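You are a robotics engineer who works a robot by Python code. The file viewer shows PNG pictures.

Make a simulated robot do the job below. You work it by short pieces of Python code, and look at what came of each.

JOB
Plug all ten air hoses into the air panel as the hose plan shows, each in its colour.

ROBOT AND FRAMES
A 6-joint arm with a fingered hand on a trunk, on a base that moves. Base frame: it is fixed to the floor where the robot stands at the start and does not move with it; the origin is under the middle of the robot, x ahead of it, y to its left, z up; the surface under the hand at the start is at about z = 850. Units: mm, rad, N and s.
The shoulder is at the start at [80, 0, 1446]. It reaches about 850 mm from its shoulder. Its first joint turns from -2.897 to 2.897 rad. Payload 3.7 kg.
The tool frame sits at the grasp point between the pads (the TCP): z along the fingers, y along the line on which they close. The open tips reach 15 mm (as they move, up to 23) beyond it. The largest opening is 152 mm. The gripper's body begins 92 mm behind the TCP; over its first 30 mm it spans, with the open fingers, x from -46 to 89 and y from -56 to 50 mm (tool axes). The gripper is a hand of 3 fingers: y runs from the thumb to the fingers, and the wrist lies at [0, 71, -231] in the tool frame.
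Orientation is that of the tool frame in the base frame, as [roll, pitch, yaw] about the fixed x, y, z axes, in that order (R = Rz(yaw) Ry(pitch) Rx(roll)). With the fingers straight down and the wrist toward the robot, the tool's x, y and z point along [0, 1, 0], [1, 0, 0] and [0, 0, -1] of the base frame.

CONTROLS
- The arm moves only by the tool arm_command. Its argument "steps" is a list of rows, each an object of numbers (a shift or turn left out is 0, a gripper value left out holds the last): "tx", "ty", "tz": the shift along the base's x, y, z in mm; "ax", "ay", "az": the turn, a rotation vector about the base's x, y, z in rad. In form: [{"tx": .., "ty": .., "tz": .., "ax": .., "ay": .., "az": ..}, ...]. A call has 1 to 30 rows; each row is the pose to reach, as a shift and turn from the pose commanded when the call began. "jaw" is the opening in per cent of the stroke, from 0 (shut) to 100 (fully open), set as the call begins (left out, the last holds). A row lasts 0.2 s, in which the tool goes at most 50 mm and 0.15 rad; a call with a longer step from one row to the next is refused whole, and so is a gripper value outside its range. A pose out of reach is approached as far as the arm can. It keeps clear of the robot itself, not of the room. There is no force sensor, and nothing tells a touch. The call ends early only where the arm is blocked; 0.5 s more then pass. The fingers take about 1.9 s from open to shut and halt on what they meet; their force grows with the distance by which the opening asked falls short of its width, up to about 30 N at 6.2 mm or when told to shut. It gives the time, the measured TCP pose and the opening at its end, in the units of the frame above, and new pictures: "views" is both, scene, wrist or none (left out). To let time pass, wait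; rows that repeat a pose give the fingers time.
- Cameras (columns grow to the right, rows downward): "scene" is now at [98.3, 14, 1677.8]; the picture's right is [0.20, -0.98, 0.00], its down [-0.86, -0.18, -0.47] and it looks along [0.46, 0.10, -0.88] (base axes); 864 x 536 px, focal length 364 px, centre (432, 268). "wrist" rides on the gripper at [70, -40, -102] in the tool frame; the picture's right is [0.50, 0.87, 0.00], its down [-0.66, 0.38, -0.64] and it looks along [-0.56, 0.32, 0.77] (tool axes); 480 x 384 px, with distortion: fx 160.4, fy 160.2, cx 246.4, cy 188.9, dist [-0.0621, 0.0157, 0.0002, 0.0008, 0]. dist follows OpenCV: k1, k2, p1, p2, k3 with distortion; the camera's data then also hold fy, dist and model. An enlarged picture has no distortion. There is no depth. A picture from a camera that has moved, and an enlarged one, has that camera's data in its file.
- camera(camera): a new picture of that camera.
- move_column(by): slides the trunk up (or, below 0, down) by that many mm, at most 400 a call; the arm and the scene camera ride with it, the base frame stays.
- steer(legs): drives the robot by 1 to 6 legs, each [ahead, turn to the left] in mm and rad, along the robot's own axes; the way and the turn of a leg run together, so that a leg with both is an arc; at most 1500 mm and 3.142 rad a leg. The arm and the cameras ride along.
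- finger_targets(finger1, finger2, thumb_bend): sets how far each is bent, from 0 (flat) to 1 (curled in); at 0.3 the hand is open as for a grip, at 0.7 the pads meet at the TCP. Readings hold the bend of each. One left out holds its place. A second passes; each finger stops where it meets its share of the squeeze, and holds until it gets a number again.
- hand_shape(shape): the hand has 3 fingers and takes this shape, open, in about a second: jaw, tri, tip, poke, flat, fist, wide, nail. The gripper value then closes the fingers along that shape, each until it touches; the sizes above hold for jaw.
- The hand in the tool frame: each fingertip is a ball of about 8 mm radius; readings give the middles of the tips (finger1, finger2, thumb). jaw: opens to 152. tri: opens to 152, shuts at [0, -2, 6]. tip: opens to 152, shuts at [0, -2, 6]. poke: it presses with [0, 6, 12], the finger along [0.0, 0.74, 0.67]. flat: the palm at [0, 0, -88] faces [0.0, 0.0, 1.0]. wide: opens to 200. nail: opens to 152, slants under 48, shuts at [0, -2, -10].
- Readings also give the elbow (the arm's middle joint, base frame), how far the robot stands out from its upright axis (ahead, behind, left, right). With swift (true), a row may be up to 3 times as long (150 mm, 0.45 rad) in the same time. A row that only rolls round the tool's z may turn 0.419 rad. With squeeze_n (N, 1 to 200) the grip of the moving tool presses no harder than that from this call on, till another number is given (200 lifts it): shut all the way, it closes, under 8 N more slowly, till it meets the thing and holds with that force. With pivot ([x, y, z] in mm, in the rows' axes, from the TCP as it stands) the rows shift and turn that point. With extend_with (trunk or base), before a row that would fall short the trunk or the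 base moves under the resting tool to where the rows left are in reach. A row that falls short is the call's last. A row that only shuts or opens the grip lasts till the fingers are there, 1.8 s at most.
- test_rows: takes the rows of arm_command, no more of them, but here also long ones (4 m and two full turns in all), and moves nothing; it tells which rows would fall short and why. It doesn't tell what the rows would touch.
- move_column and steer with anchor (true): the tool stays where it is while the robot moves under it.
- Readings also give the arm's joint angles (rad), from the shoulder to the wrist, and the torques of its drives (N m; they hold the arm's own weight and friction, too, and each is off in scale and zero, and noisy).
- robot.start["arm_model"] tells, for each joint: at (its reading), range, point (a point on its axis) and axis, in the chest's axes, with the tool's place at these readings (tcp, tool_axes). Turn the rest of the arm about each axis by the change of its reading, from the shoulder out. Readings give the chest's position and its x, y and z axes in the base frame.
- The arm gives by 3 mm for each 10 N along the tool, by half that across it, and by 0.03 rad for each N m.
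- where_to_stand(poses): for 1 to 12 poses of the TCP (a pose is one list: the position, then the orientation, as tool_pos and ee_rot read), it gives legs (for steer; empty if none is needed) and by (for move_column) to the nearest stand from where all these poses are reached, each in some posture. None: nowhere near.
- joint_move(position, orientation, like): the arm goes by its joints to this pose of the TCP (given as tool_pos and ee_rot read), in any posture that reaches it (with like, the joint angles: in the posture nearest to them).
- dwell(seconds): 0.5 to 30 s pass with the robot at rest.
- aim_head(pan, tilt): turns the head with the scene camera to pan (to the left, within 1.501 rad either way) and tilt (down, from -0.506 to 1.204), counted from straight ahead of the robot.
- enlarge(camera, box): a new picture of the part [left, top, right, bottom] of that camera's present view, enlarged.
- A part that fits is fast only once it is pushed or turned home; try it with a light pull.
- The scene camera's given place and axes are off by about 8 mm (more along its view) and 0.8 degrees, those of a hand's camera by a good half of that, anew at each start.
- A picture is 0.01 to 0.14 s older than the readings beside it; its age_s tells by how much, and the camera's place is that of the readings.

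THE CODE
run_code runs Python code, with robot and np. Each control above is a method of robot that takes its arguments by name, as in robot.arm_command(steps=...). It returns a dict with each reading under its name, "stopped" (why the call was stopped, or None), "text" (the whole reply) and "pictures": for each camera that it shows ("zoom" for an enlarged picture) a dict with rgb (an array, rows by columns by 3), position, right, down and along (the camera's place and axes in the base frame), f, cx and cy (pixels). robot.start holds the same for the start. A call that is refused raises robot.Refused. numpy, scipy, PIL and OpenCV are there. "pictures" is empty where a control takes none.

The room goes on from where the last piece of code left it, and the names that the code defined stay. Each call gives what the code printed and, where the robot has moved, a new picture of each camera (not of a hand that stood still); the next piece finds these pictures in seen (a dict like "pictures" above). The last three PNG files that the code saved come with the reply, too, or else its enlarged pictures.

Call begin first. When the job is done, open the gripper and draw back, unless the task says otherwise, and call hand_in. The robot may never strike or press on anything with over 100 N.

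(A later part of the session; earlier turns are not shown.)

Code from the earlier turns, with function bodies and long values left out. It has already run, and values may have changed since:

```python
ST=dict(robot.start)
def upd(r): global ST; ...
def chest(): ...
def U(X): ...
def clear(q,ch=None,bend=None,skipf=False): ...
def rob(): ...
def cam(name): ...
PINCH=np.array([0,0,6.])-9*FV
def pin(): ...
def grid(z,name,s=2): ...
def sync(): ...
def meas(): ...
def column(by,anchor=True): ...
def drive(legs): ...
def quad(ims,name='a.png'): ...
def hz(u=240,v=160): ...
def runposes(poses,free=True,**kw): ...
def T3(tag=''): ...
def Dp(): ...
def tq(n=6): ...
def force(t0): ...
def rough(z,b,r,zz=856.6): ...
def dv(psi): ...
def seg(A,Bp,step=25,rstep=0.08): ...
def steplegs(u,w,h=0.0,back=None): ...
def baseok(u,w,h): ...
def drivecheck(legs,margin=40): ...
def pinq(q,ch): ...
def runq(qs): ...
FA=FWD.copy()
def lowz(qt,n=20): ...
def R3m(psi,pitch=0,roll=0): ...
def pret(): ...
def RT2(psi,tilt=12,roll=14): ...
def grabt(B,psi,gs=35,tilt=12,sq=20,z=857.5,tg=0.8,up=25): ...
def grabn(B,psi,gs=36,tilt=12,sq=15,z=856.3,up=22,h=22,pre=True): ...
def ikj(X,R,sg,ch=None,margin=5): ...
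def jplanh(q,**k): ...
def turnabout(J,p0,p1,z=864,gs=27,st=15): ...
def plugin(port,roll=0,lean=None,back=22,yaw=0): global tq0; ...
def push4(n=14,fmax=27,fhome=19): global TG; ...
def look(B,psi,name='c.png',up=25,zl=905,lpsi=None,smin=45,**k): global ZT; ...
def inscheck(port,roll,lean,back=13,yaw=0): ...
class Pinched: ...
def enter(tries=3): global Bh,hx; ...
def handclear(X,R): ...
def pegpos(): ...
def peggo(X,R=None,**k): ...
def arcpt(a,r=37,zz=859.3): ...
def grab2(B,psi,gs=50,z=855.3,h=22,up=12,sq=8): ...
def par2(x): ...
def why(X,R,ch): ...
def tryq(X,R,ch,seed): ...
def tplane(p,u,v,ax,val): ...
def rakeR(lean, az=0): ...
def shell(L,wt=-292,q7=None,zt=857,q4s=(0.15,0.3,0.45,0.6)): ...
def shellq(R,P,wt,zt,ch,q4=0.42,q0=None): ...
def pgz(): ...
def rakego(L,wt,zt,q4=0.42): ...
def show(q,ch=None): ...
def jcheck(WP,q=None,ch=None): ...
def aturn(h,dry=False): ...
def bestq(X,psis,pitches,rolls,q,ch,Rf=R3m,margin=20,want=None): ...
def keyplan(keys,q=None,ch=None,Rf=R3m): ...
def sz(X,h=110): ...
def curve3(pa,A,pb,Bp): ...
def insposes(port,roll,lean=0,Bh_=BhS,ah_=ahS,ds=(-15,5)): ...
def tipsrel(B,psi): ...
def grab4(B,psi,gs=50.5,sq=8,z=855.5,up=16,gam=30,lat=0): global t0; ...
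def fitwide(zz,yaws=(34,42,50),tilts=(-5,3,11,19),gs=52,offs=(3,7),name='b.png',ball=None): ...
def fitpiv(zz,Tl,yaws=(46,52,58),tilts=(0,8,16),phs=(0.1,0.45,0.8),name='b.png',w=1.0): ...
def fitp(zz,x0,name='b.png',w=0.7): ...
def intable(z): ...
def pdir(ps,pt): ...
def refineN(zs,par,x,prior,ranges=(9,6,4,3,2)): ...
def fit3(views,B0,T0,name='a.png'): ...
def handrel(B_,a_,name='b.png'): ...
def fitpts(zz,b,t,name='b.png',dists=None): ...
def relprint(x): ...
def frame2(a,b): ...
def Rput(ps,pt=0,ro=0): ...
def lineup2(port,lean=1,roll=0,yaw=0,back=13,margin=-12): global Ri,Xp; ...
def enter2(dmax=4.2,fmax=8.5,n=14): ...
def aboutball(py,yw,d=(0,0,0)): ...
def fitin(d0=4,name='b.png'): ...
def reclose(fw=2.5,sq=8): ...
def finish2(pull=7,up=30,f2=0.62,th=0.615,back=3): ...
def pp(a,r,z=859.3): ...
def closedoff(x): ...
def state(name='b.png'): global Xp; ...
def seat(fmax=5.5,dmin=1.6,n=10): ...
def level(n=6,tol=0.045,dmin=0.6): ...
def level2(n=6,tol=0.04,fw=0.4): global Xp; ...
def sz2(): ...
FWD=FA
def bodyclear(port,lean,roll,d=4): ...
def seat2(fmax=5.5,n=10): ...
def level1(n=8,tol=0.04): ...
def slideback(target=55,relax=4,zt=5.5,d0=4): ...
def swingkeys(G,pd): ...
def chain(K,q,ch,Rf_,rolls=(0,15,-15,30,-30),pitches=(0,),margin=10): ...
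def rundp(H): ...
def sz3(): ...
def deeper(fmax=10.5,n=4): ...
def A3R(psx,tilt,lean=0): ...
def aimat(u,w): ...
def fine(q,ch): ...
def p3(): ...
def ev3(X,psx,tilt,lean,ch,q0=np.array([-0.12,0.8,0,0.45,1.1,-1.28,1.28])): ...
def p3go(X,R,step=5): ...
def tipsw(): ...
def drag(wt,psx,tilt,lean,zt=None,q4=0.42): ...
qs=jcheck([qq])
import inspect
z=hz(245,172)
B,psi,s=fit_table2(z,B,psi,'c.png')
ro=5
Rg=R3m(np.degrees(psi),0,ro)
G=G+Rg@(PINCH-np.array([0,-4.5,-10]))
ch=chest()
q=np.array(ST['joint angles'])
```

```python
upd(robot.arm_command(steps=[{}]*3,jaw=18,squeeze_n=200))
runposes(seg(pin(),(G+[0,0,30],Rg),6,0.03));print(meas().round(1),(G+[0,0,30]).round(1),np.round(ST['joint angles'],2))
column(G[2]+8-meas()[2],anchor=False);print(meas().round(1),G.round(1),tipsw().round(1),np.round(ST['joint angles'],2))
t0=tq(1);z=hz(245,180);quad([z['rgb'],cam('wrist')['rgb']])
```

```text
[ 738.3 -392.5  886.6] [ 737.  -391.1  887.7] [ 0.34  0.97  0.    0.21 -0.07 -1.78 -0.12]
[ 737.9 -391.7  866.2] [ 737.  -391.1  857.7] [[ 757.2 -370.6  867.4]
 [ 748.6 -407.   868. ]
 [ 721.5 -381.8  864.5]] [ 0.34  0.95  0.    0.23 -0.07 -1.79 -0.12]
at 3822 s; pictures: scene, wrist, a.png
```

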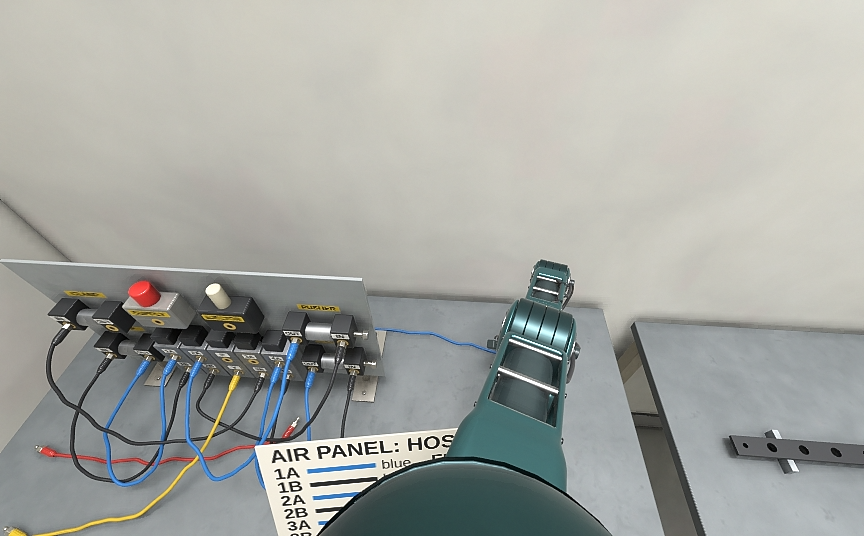

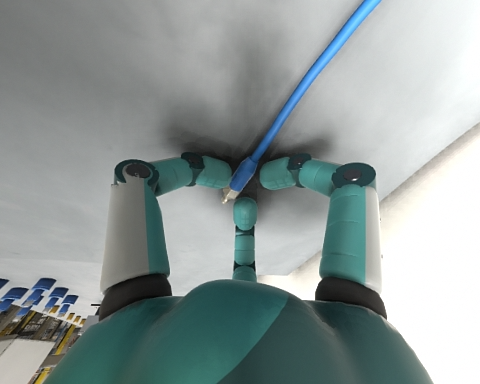

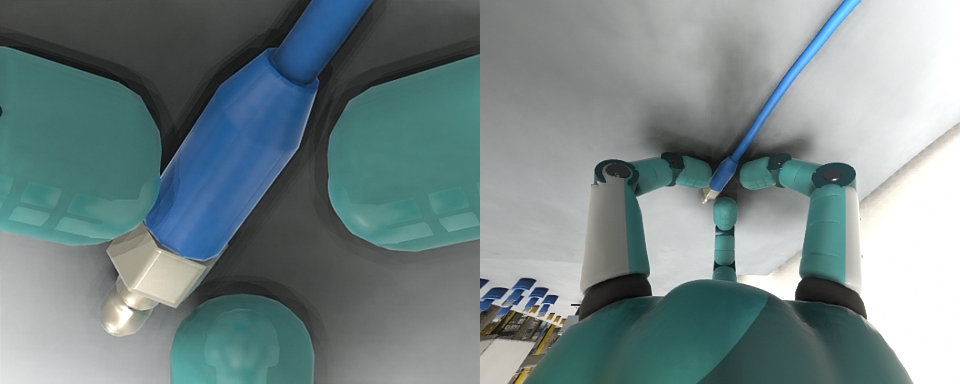

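```python
column(-7.5,anchor=False);ims=[hz(245,180)['rgb']];print(tipsw().round(1),force(t0).round(0))
upd(robot.arm_command(steps=[{}]*4,jaw=0,squeeze_n=15));T3(Dp());ims.append(hz(245,180)['rgb']);print(tipsw().round(1))
column(25,anchor=False);T3(Dp());ims+=[hz(245,180)['rgb'],cam('wrist')['rgb']];quad(ims)
```

```text
[[ 757.5 -371.7  861. ]
 [ 748.9 -408.1  861.5]
 [ 722.1 -383.3  859.4]] [-0. -0. -2.]
26.7 3824.3 17.1 [0.74, 0.73, 0.57] [[10.3, 6.8, -11.3], [-12.5, 6.2, -12.0], [-0.2, -17.4, -10.4]]
[[ 751.6 -379.1  862. ]
 [ 746.  -401.2  862.5]
 [ 725.9 -384.1  859.1]]
26.7 3825.3 16.1 [0.74, 0.73, 0.57] [[10.3, 6.8, -11.3], [-12.5, 6.2, -12.0], [-0.2, -17.4, -10.4]]
at 3825 s; pictures: scene, wrist, a.png
```

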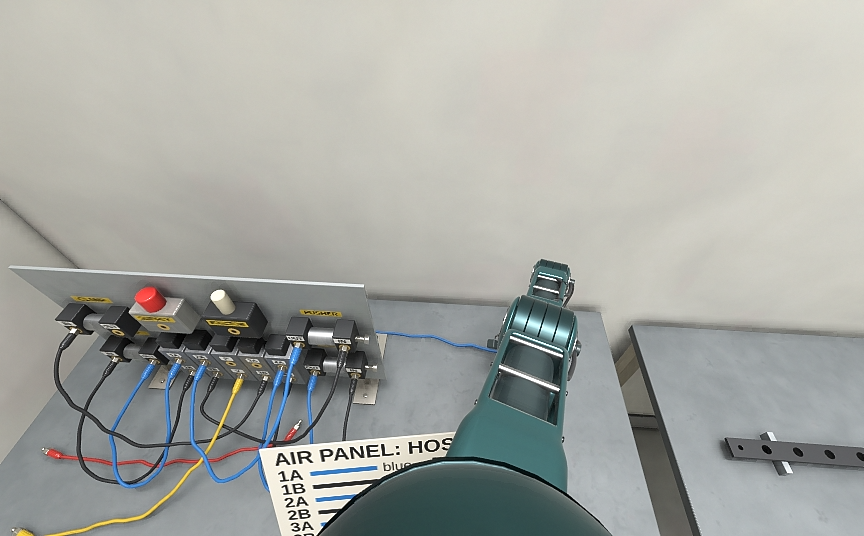

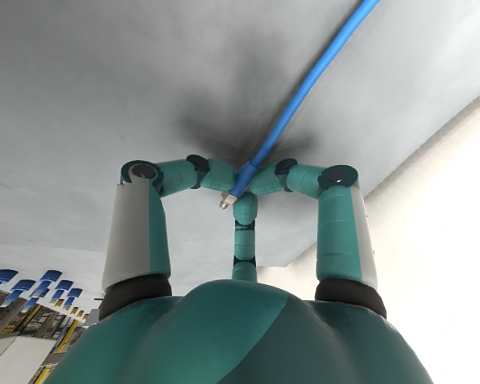

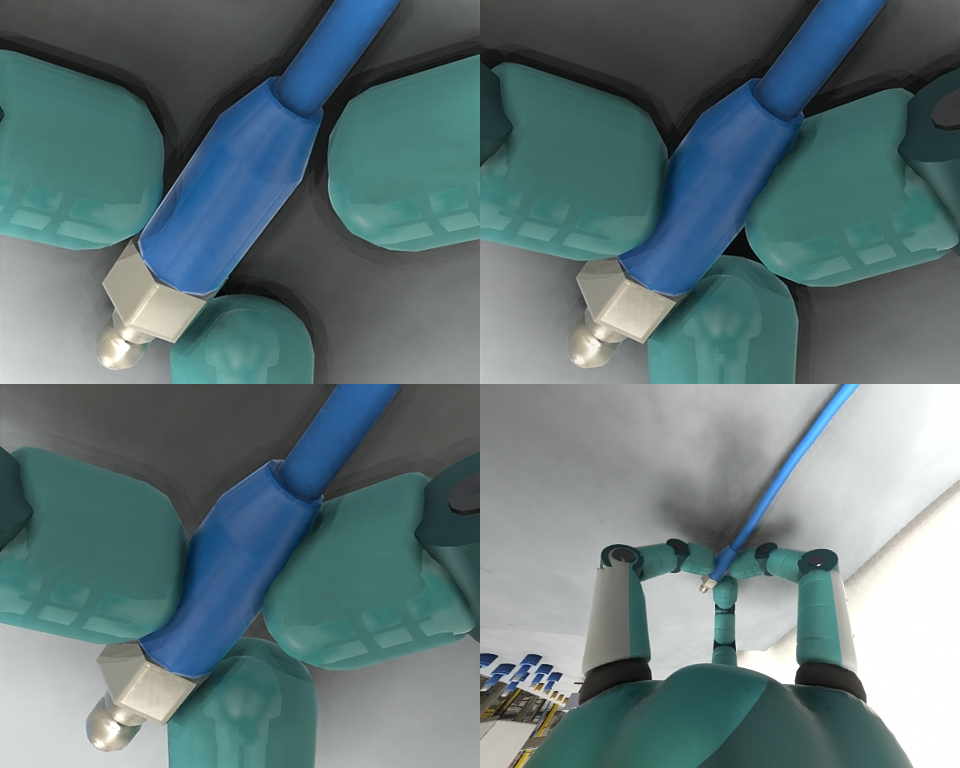

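```python
print(ST['trunk travel left (down, up)'],ST['chest position'],FWD,FA)
ch=chest();c2=(ch[0]+[0,0,60],ch[1])
WP=[[0.55,0.95,0,0.3,-0.05,-1.8,-0.05],[0.7,0.85,0,0.7,-0.1,-1.9,-0.1],[0.7,0.7,0,1.2,-0.2,-1.95,-0.5],[0.65,0.72,0,1.7,-0.3,-1.97,-1.0],[0.6,0.86,0,2.3,-0.33,-1.97,-1.45]]
for w_ in WP:
    X,R=pinq(np.array(w_,float),c2);print(X.round(),(-R[:,0]).round(2),R[:,2].round(2),clear(np.array(w_,float),c2))
```

```text
[-771.0, 69.0] [257.0, -175.9, 1410.7] [-0.866 -0.5   -0.   ] [-0.866 -0.5   -0.   ]
[ 712. -495.  956.] [-0.48 -0.88  0.02] [ 0.12 -0.09 -0.99] (95.4, 'table', 33)
[ 701. -593.  999.] [-0.57 -0.82  0.07] [ 0.24 -0.24 -0.94] (91.1, 'sign', 4)
[ 727. -603. 1061.] [-0.26 -0.95  0.14] [ 0.49 -0.26 -0.83] (51.4, 'sign', 4)
[ 773. -587. 1231.] [ 0.12 -0.87  0.48] [ 0.75 -0.24 -0.62] (54.0, 'sign', 4)
[ 745. -517. 1471.] [ 0.12 -0.37  0.92] [ 0.95 -0.22 -0.21] (92.0, 'sign', 4)
at 3825 s; pictures: none, as the robot has not moved
```

```python
FWD=np.array([-1.,0,0]);t0=tq(1)
runq(jcheck([[0.47,0.95,0,0.28,-0.05,-1.8,-0.05]]));print(pin()[0].round(),Dp().round(1) if hasattr(Dp(),'round') else Dp())
column(30,anchor=False)
runq(jcheck([WP[0]]));print(pin()[0].round(),force(t0).round(0),Dp())
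quad([hz(245,180)['rgb'],cam('wrist')['rgb']])
```

```text
worst (27.4, 'table', 36)
[ 726. -457.  892.] 26.7
worst (63.3, 'table', 33)
[ 711. -495.  926.] [ 0.  1. -1.] 26.7
at 3829 s; pictures: scene, wrist, a.png
```

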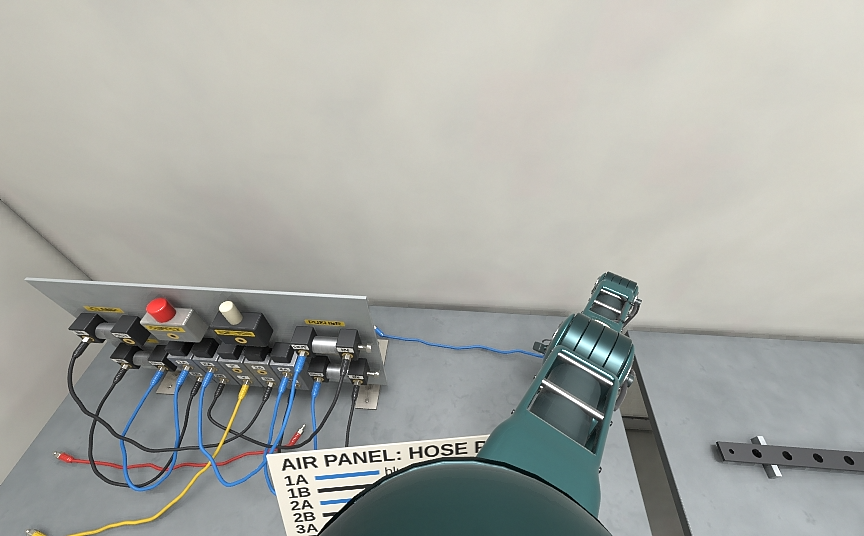

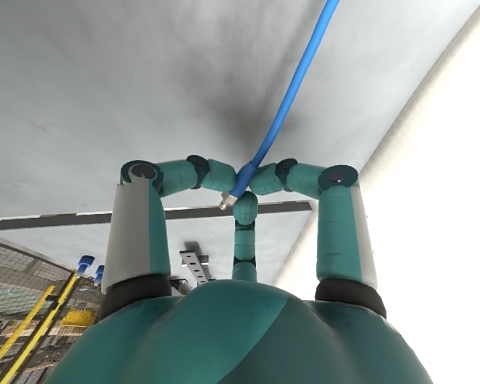

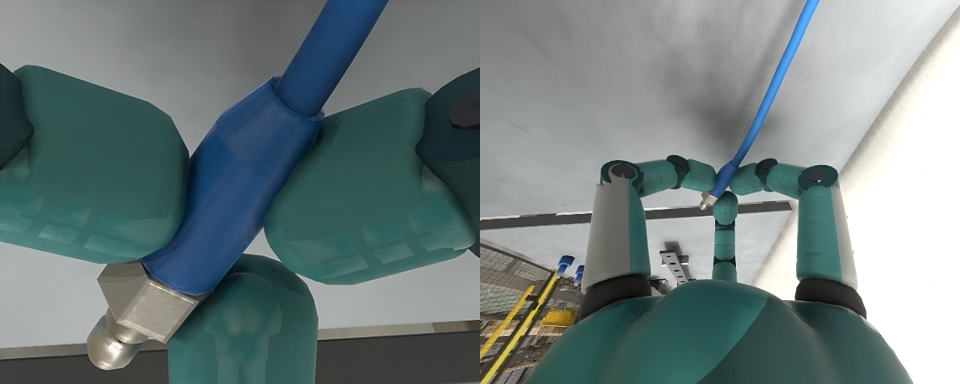

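```python
ims=[]
def sz(b): return robot.enlarge(camera='scene',box=b)['pictures']['zoom']['rgb']
ims.append(sz([340,300,460,375]))
for w_ in ([0.61,0.92,0,0.42,-0.07,-1.84,-0.07],[0.67,0.88,0,0.58,-0.09,-1.88,-0.09]):
    runq(jcheck([w_]));print(pin()[0].round(),force(t0).round(0),Dp());ims.append(sz([340,300,460,375]))
quad(ims)
```

```text
worst (68.2, 'table', 33)
[ 706. -529.  938.] [ 1. -1.  0.] 26.7
worst (69.6, 'sign', 4)
[ 700. -568.  955.] [ 1. -0.  0.] 26.7
at 3832 s; pictures: scene, wrist, a.png
```

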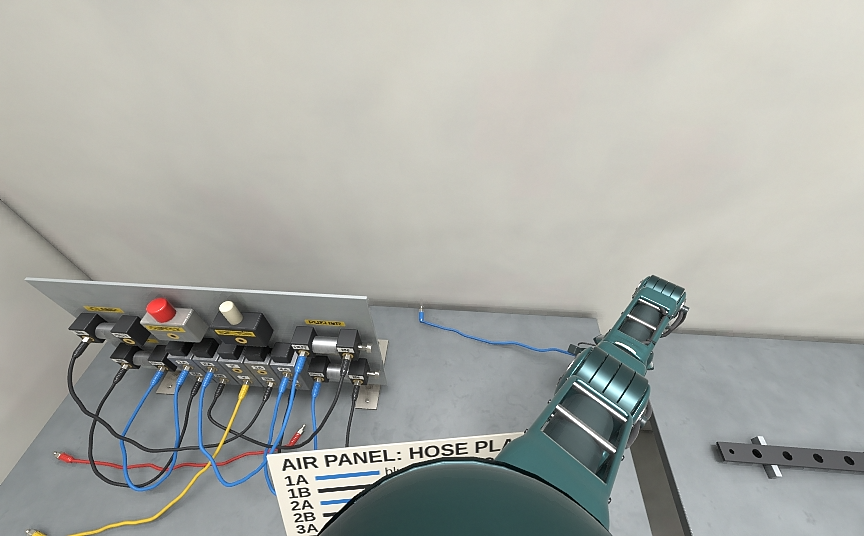

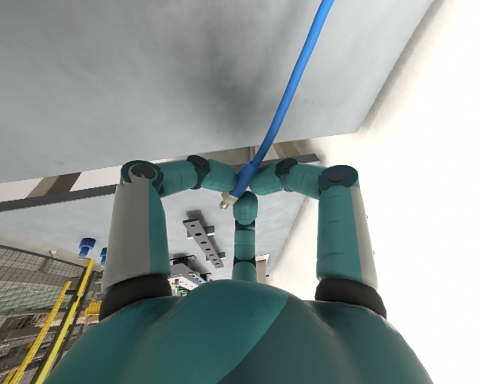

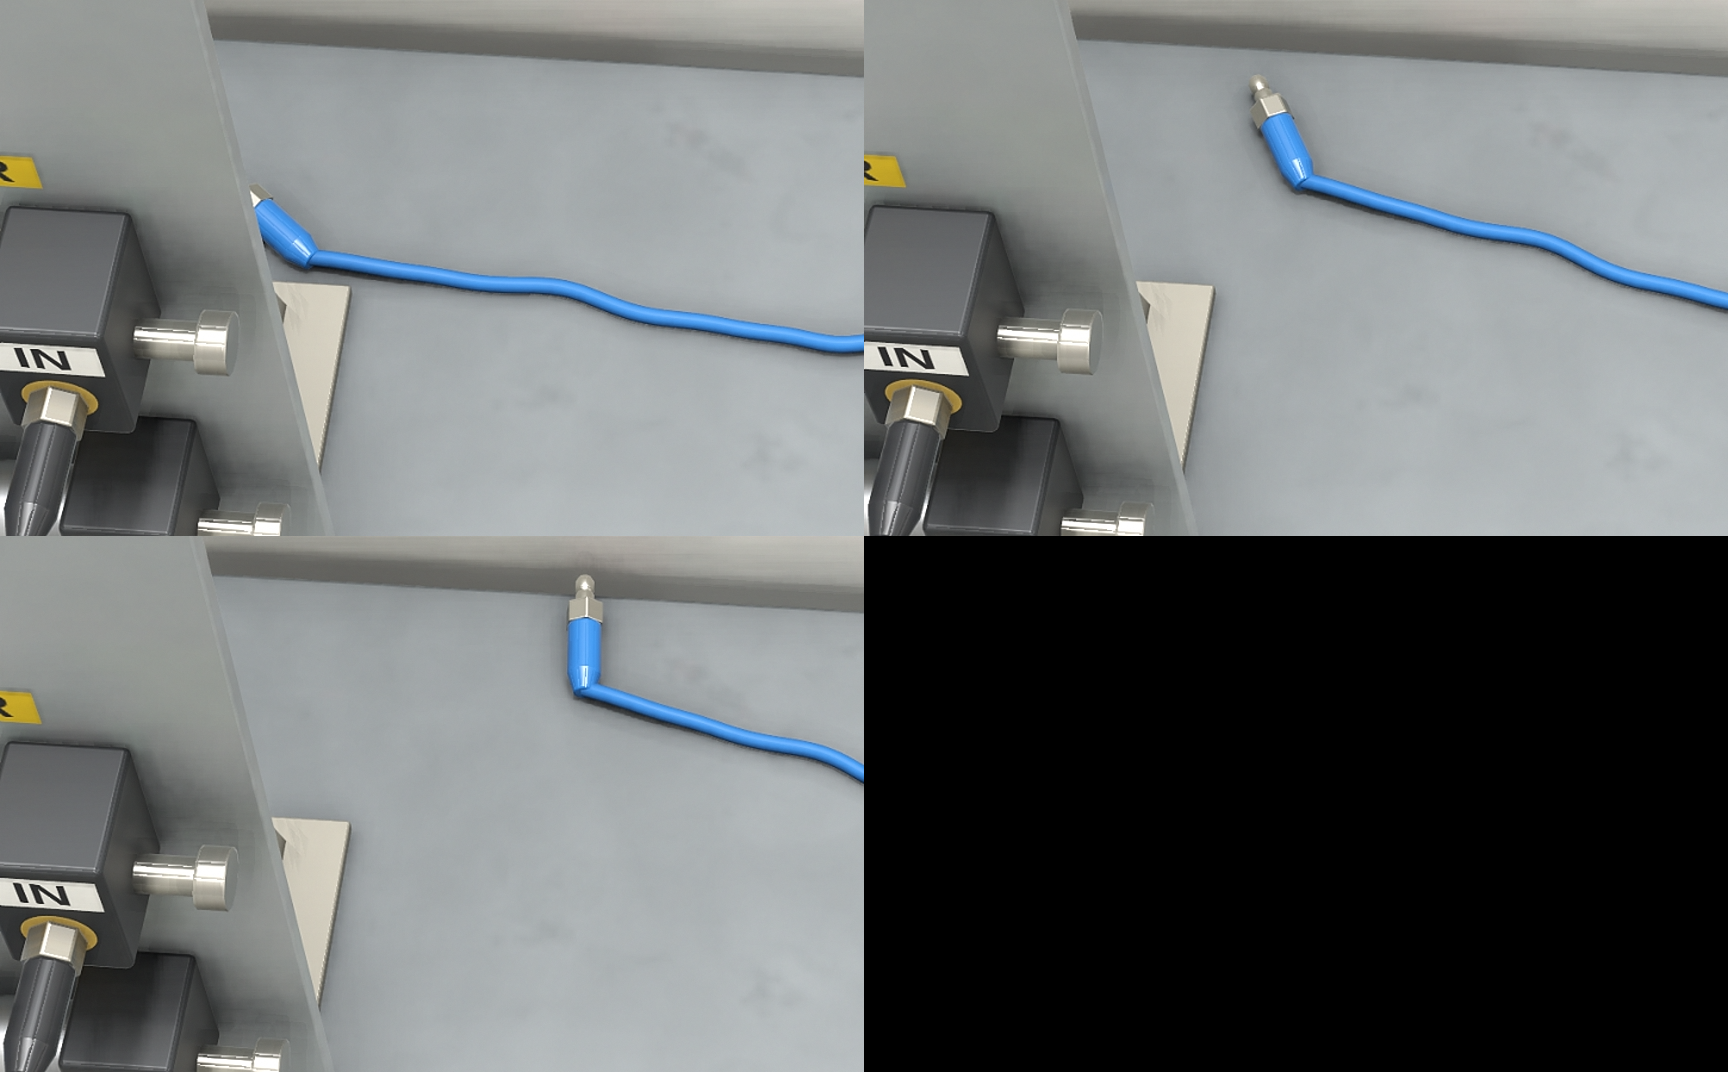

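```python
ims=[]
for w_ in ([0.72,0.84,0,0.68,-0.1,-1.92,-0.12],[0.76,0.78,0,0.85,-0.12,-1.96,-0.2]):
    runq(jcheck([w_]));print(pin()[0].round(),force(t0).round(0),Dp());ims.append(sz([380,285,520,372]))
quad(ims)
```

```text
worst (59.8, 'sign', 4)
[ 683. -588.  958.] [ 1. -0. -1.] 26.7
worst (46.1, 'sign', 4)
[ 674. -606.  971.] [ 0. -1. -0.] 26.7
at 3835 s; pictures: scene, wrist, a.png
```

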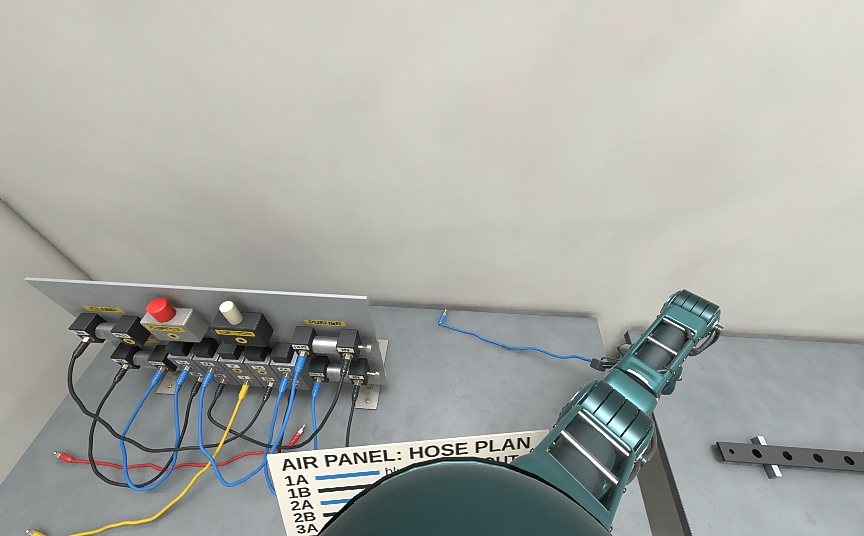

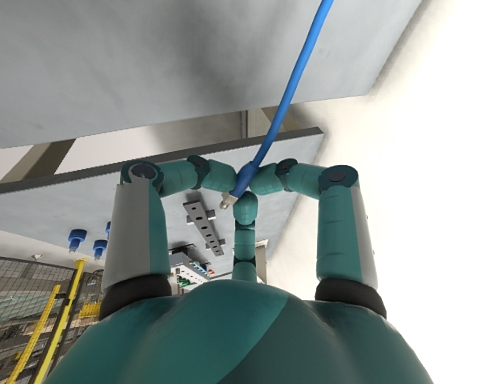

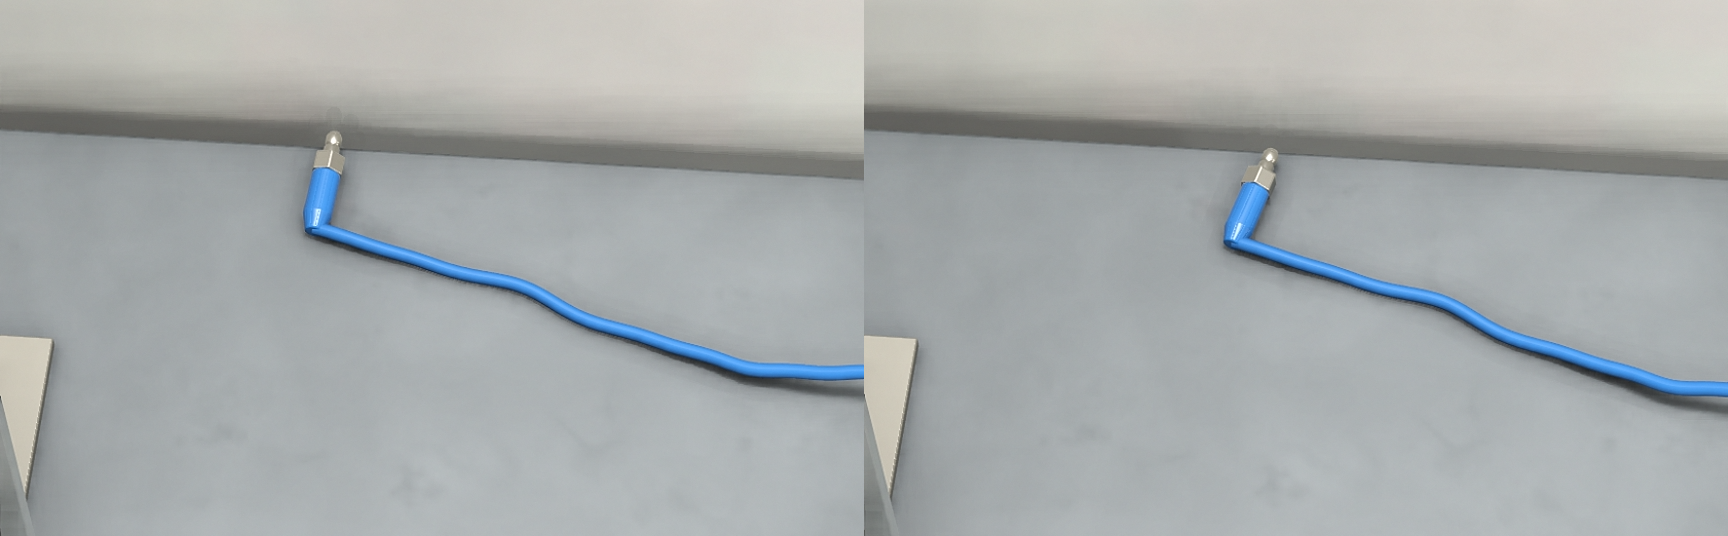

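```python
column(30,anchor=False)
for w_ in ([0.74,0.72,0,1.2,-0.2,-1.96,-0.5],[0.66,0.72,0,1.6,-0.28,-1.97,-0.9]):
    runq(jcheck([w_]));print(pin()[0].round(),force(t0).round(0),Dp())
quad([hz(245,180)['rgb'],cam('wrist')['rgb']])
```

```text
worst (57.4, 'sign', 4)
[ 715. -622. 1071.] [ 2. -2. -3.] 26.7
worst (53.5, 'sign', 4)
[ 769. -593. 1199.] [ 4. -2. -2.] 26.7
at 3840 s; pictures: scene, wrist, a.png
```

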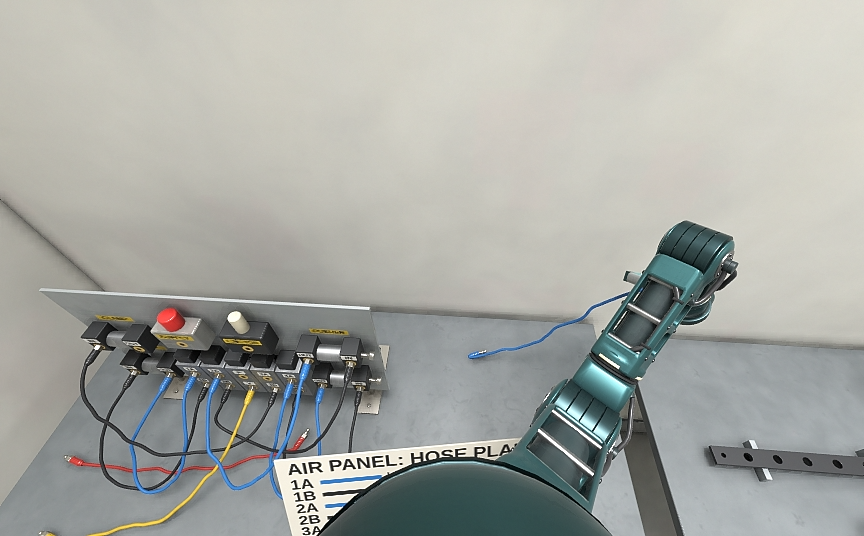

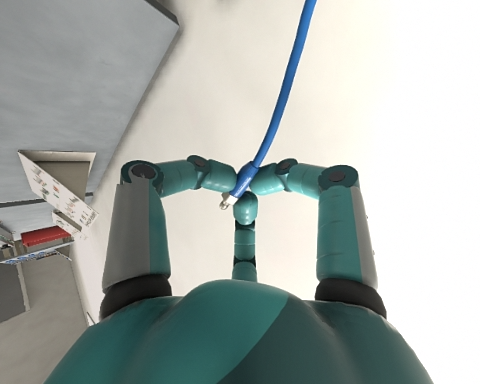

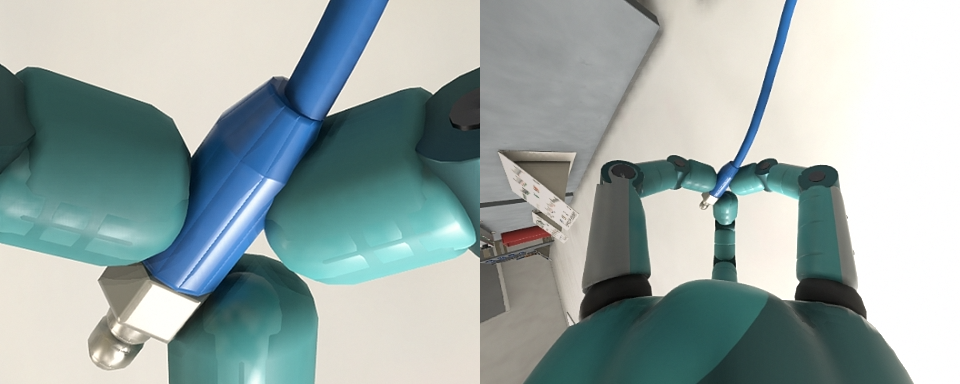

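```python
ims=[sz([450,325,530,375])]
for w_ in ([0.58,0.76,0,1.9,-0.3,-1.97,-1.15],[0.52,0.82,0,2.12,-0.32,-1.97,-1.33]):
    runq(jcheck([w_]));print(pin()[0].round(),force(t0).round(0),Dp());ims.append(sz([450,270,650,394]))
quad(ims)
```

```text
worst (53.5, 'sign', 4)
[ 796. -543. 1315.] [ 6. -5. -2.] 26.7
worst (66.5, 'sign', 4)
[ 794. -497. 1408.] [ 9. -6. -1.] 26.7
at 3844 s; pictures: scene, wrist, a.png
```

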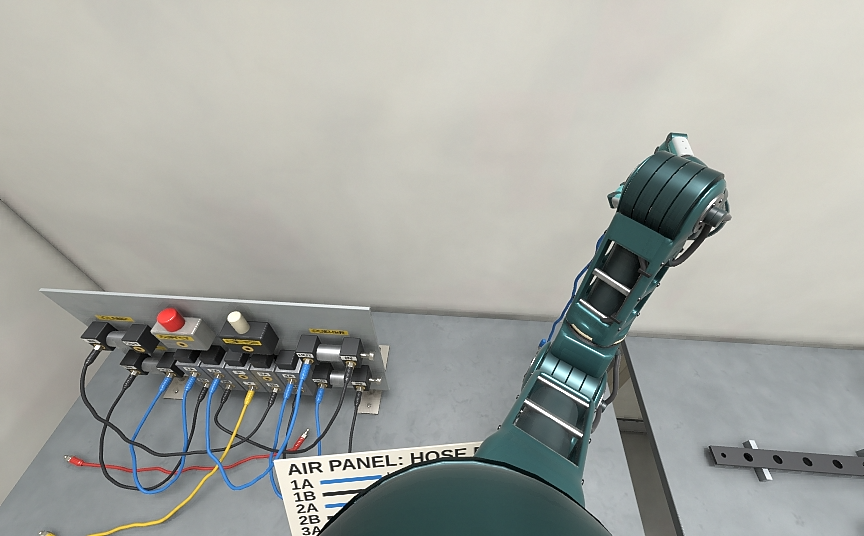

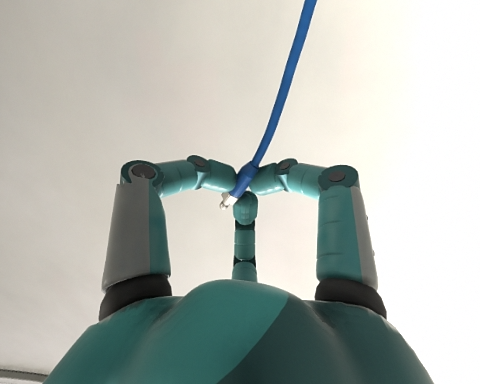

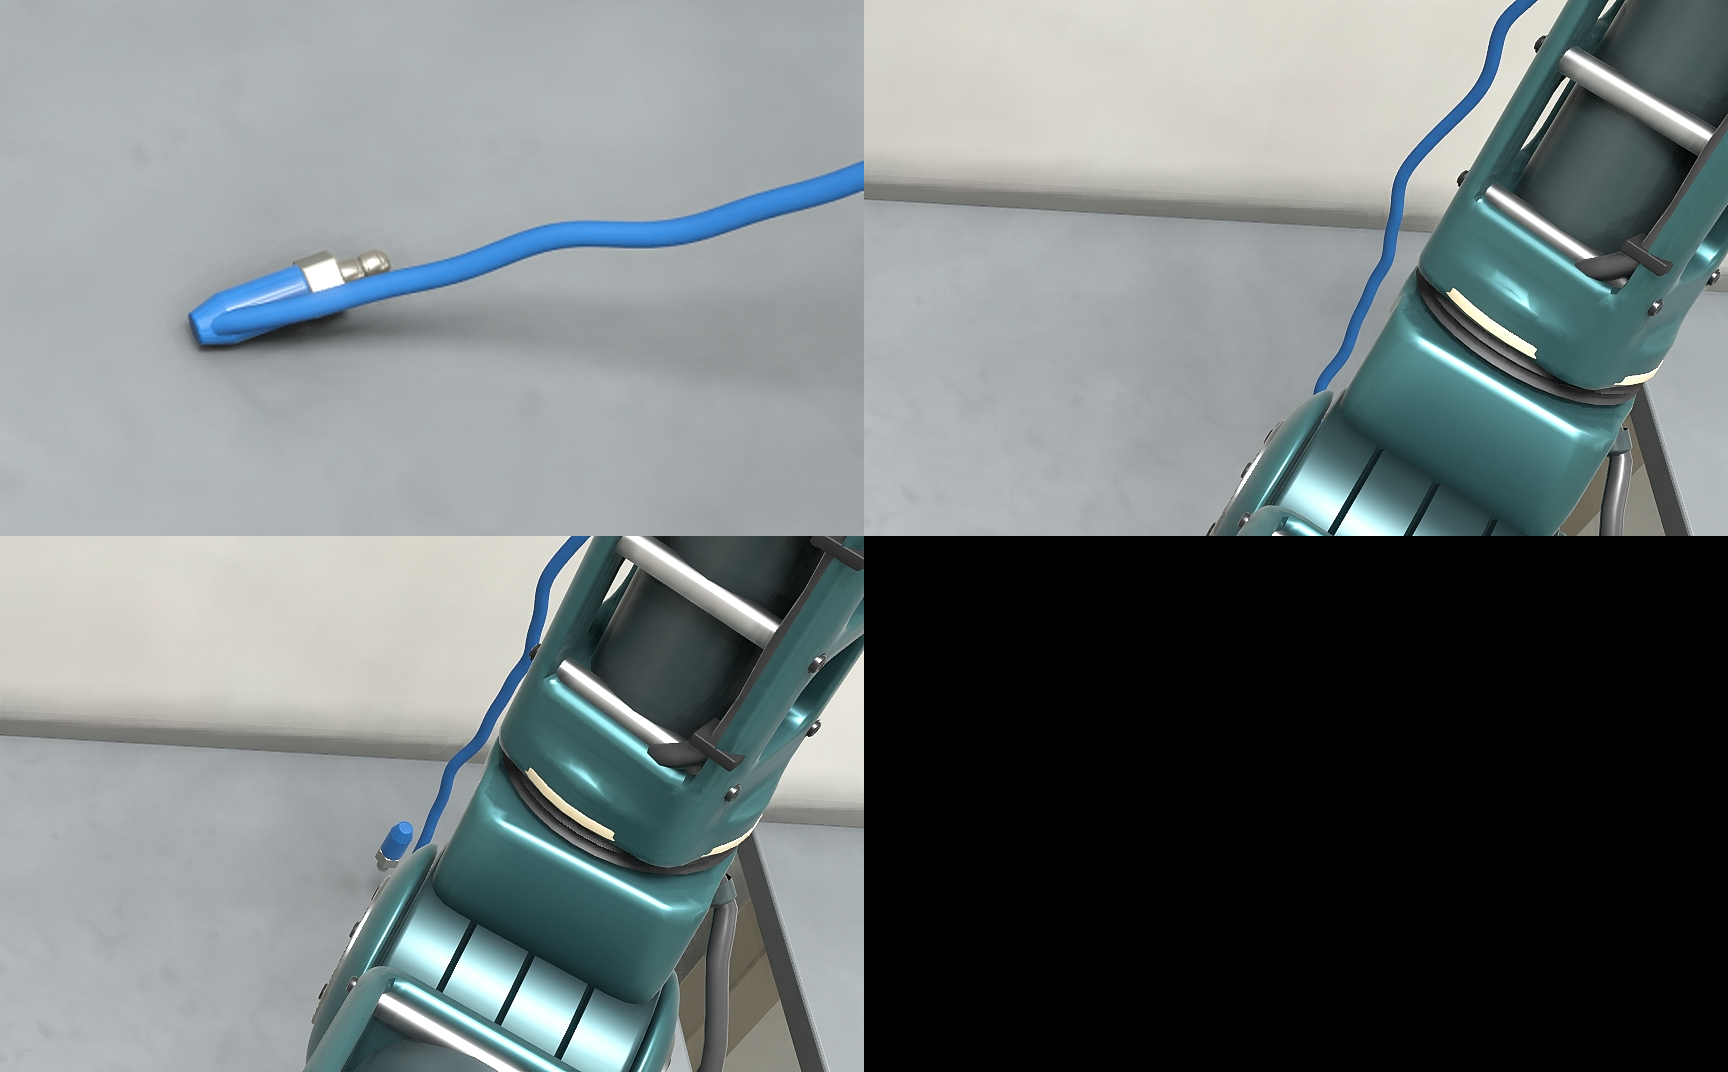

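```python
upd(robot.dwell(seconds=2));ims=[sz([500,300,600,362])]
runq(jcheck([[0.55,0.86,0,2.3,-0.33,-1.97,-1.45]]));print(pin()[0].round(),force(t0).round(0),Dp());upd(robot.dwell(seconds=2));ims.append(sz([480,240,680,364]))
quad(ims)
```

```text
worst (84.1, 'sign', 4)
[ 758. -493. 1470.] [10. -7. -1.] 26.7
at 3853 s; pictures: scene, wrist, a.png
```

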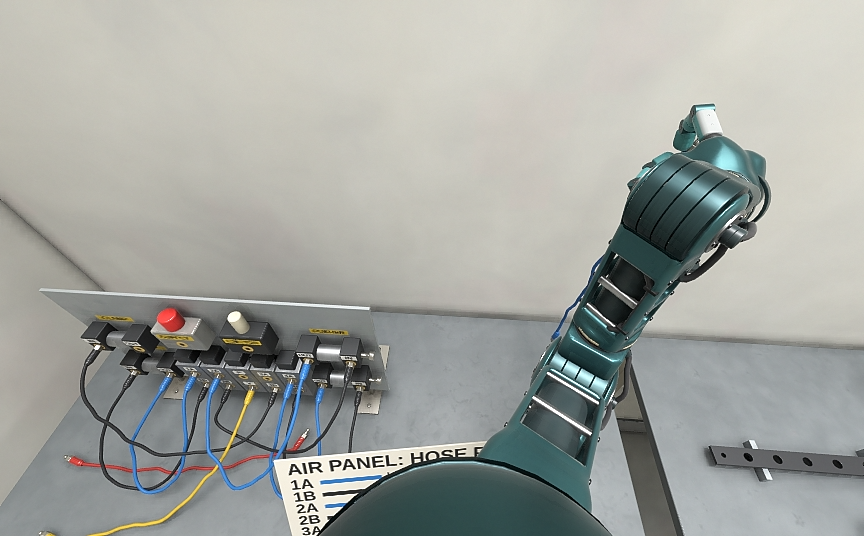

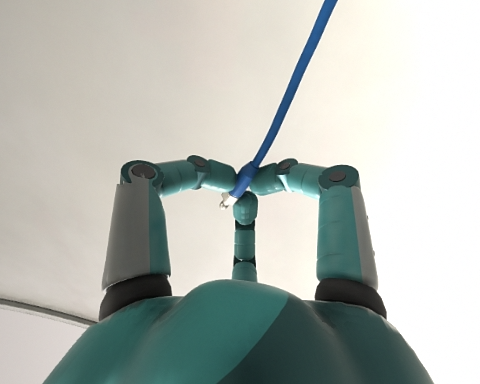

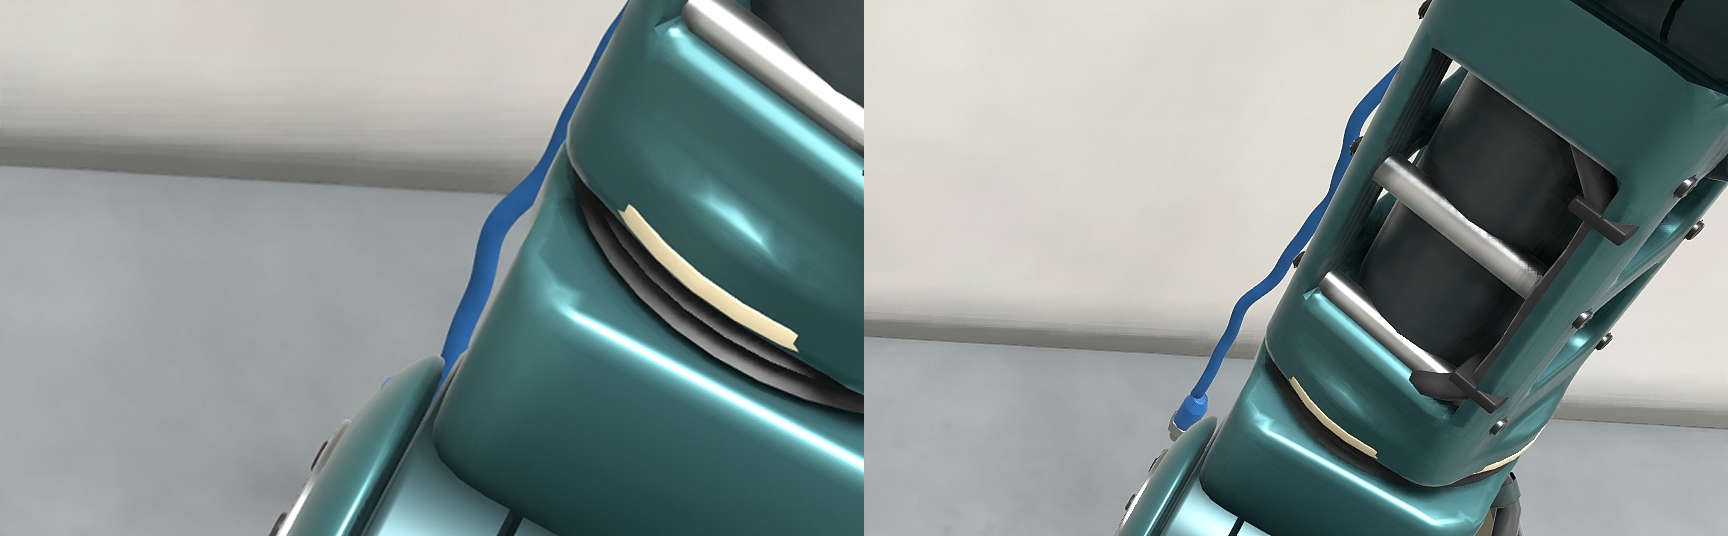

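```python
runq(jcheck([[0.62,0.86,0,2.3,-0.33,-1.97,-1.45]]));print(pin()[0].round(),rob())
```

```text
worst (90.9, 'sign', 4)
[ 738. -525. 1471.] [ 217.829 -219.803   -0.009]
at 3857 s; pictures: scene, wrist
```

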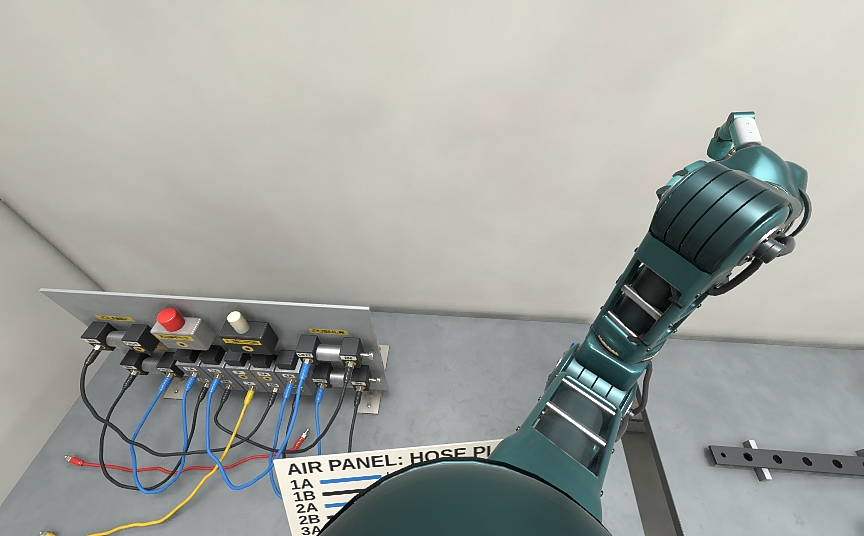

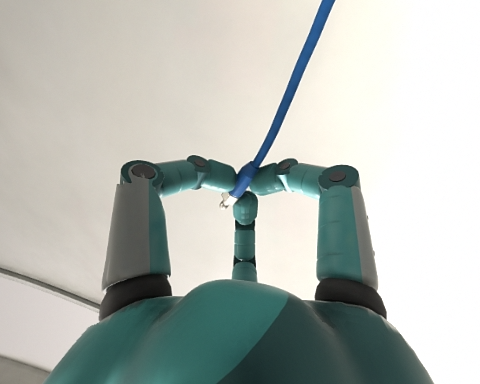

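```python
legs=[[-418,0]];drivecheck(legs,40);drive(legs);print(rob(),pin()[0].round(),Dp())
```

```text
[-193.453 -216.421    0.002] [ 329. -519. 1471.] 26.7
at 3863 s; pictures: scene, wrist
```

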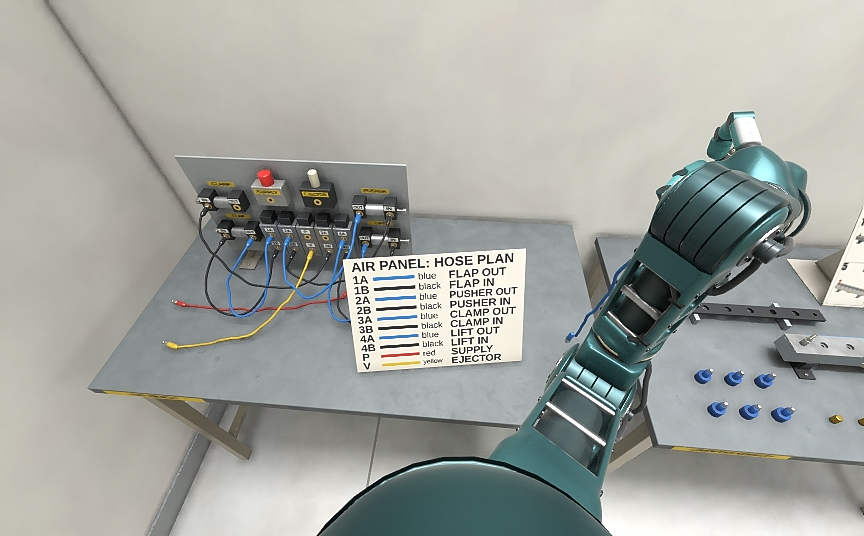

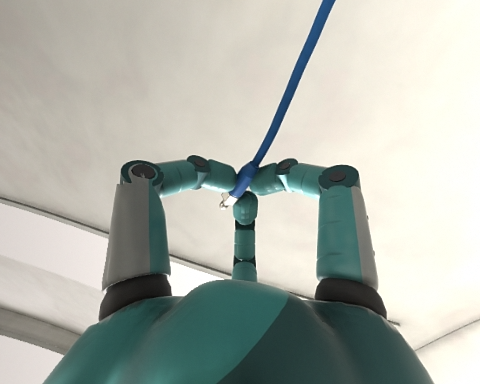

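```python
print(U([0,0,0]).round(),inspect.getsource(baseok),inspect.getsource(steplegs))
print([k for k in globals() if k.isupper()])
```

```text
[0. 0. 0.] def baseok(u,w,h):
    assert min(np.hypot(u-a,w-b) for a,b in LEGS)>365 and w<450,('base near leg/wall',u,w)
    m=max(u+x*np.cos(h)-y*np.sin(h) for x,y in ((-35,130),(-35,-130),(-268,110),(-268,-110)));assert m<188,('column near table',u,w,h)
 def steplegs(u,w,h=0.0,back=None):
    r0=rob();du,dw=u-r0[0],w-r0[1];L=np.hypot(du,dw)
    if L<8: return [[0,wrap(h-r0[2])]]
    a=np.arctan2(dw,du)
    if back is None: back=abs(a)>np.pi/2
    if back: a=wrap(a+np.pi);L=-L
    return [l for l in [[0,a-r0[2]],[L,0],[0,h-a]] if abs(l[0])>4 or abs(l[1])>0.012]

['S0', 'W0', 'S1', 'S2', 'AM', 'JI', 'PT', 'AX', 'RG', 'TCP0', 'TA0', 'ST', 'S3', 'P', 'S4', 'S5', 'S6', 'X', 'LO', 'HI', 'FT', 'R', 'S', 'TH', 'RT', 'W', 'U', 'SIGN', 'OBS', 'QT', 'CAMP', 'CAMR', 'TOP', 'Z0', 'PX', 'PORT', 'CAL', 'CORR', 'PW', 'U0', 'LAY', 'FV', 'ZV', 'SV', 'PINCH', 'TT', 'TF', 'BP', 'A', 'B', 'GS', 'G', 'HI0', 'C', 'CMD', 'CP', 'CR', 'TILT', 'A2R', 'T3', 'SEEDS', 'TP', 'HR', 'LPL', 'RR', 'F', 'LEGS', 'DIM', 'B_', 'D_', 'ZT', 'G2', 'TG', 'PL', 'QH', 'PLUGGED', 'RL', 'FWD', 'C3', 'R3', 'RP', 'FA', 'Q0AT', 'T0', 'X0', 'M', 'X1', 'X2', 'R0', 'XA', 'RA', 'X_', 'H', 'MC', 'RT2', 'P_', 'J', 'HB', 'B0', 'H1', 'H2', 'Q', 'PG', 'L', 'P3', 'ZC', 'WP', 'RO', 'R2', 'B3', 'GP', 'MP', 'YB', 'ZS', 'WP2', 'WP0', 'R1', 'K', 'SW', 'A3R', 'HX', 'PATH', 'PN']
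at 3863 s; pictures: none, as the robot has not moved
```

```python
a=upd(robot.aim_head(pan=1.5,tilt=0.8))['pictures']['scene']['rgb'];b=upd(robot.aim_head(pan=-1.5,tilt=0.8))['pictures']['scene']['rgb'];quad([a,b]);upd(robot.aim_head(pan=0.1,tilt=0.85));sync()
```

```text
at 3874 s; pictures: scene, wrist, a.png
```

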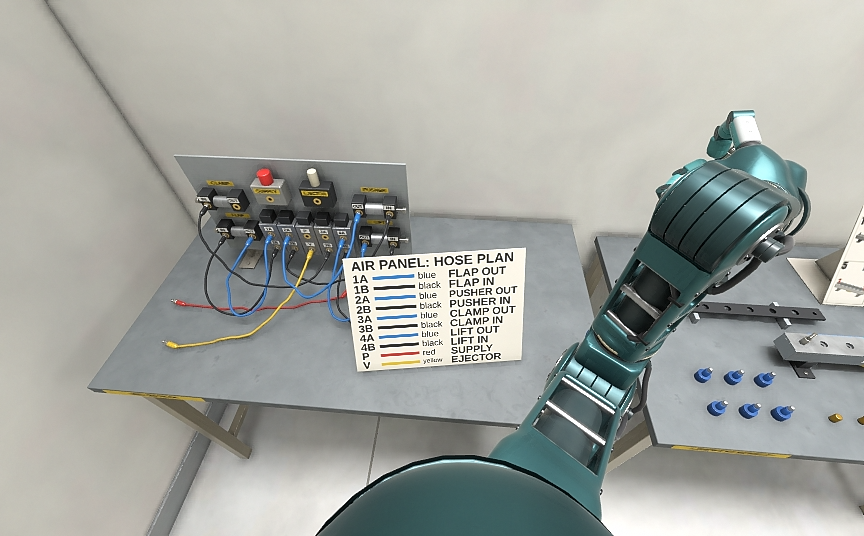

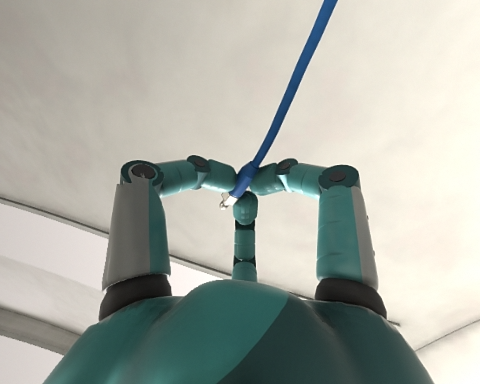

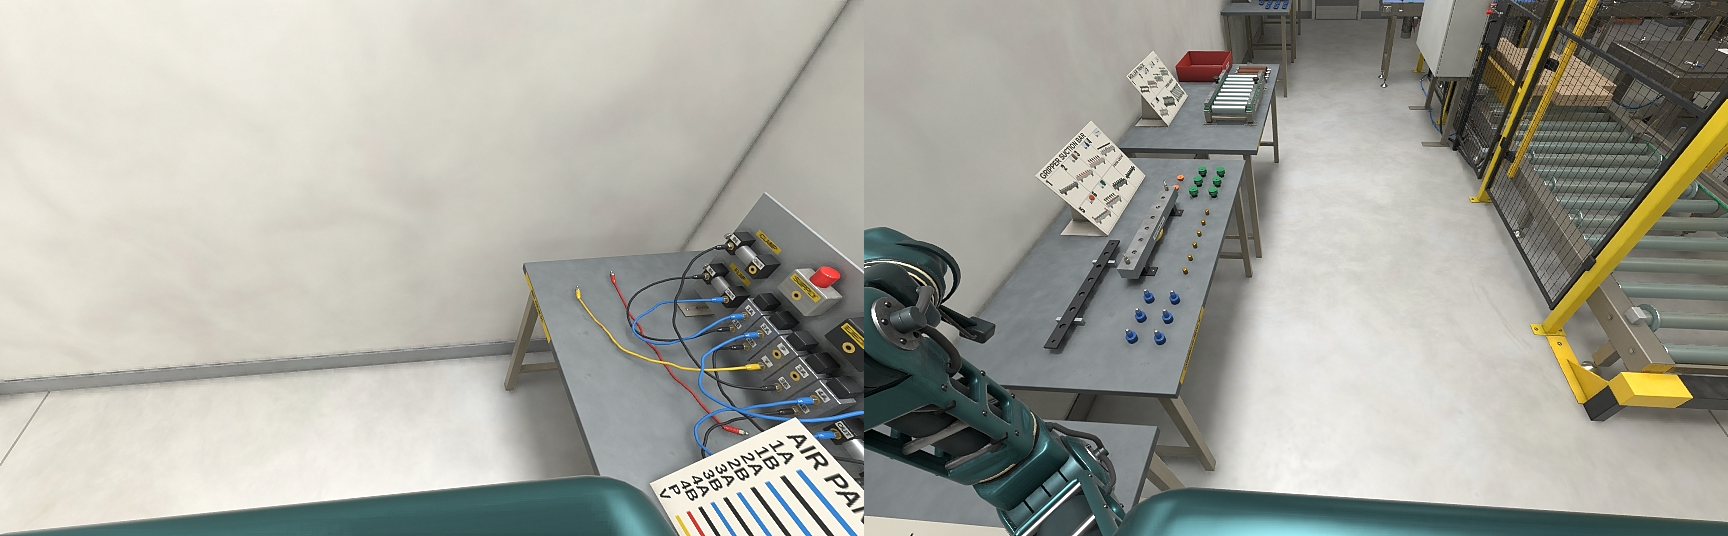

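```python
drive([[-135,0]]);print(rob(),pin()[0].round())
def slowq(WP,step=15):
    qs=jcheck(WP);ch=chest();poses=[];A=pin()
    for q in qs:
        X,R=pinq(q,ch);poses+=seg(A,(X,R),step,0.04);A=(X,R)
    runposes(poses)
slowq([[-0.35,0.86,0,2.3,-0.33,-1.97,-1.45]]);print(pin()[0].round(),np.round(ST['joint angles'],2),Dp())
```

```text
[-327.156 -218.294   -0.001] [ 192. -520. 1472.]
worst (380.4, 'sign', 33)
[ 248.  -22. 1470.] [-0.35  0.86  0.    2.3  -0.33 -1.97 -1.45] 25.7
at 3887 s; pictures: scene, wrist
```

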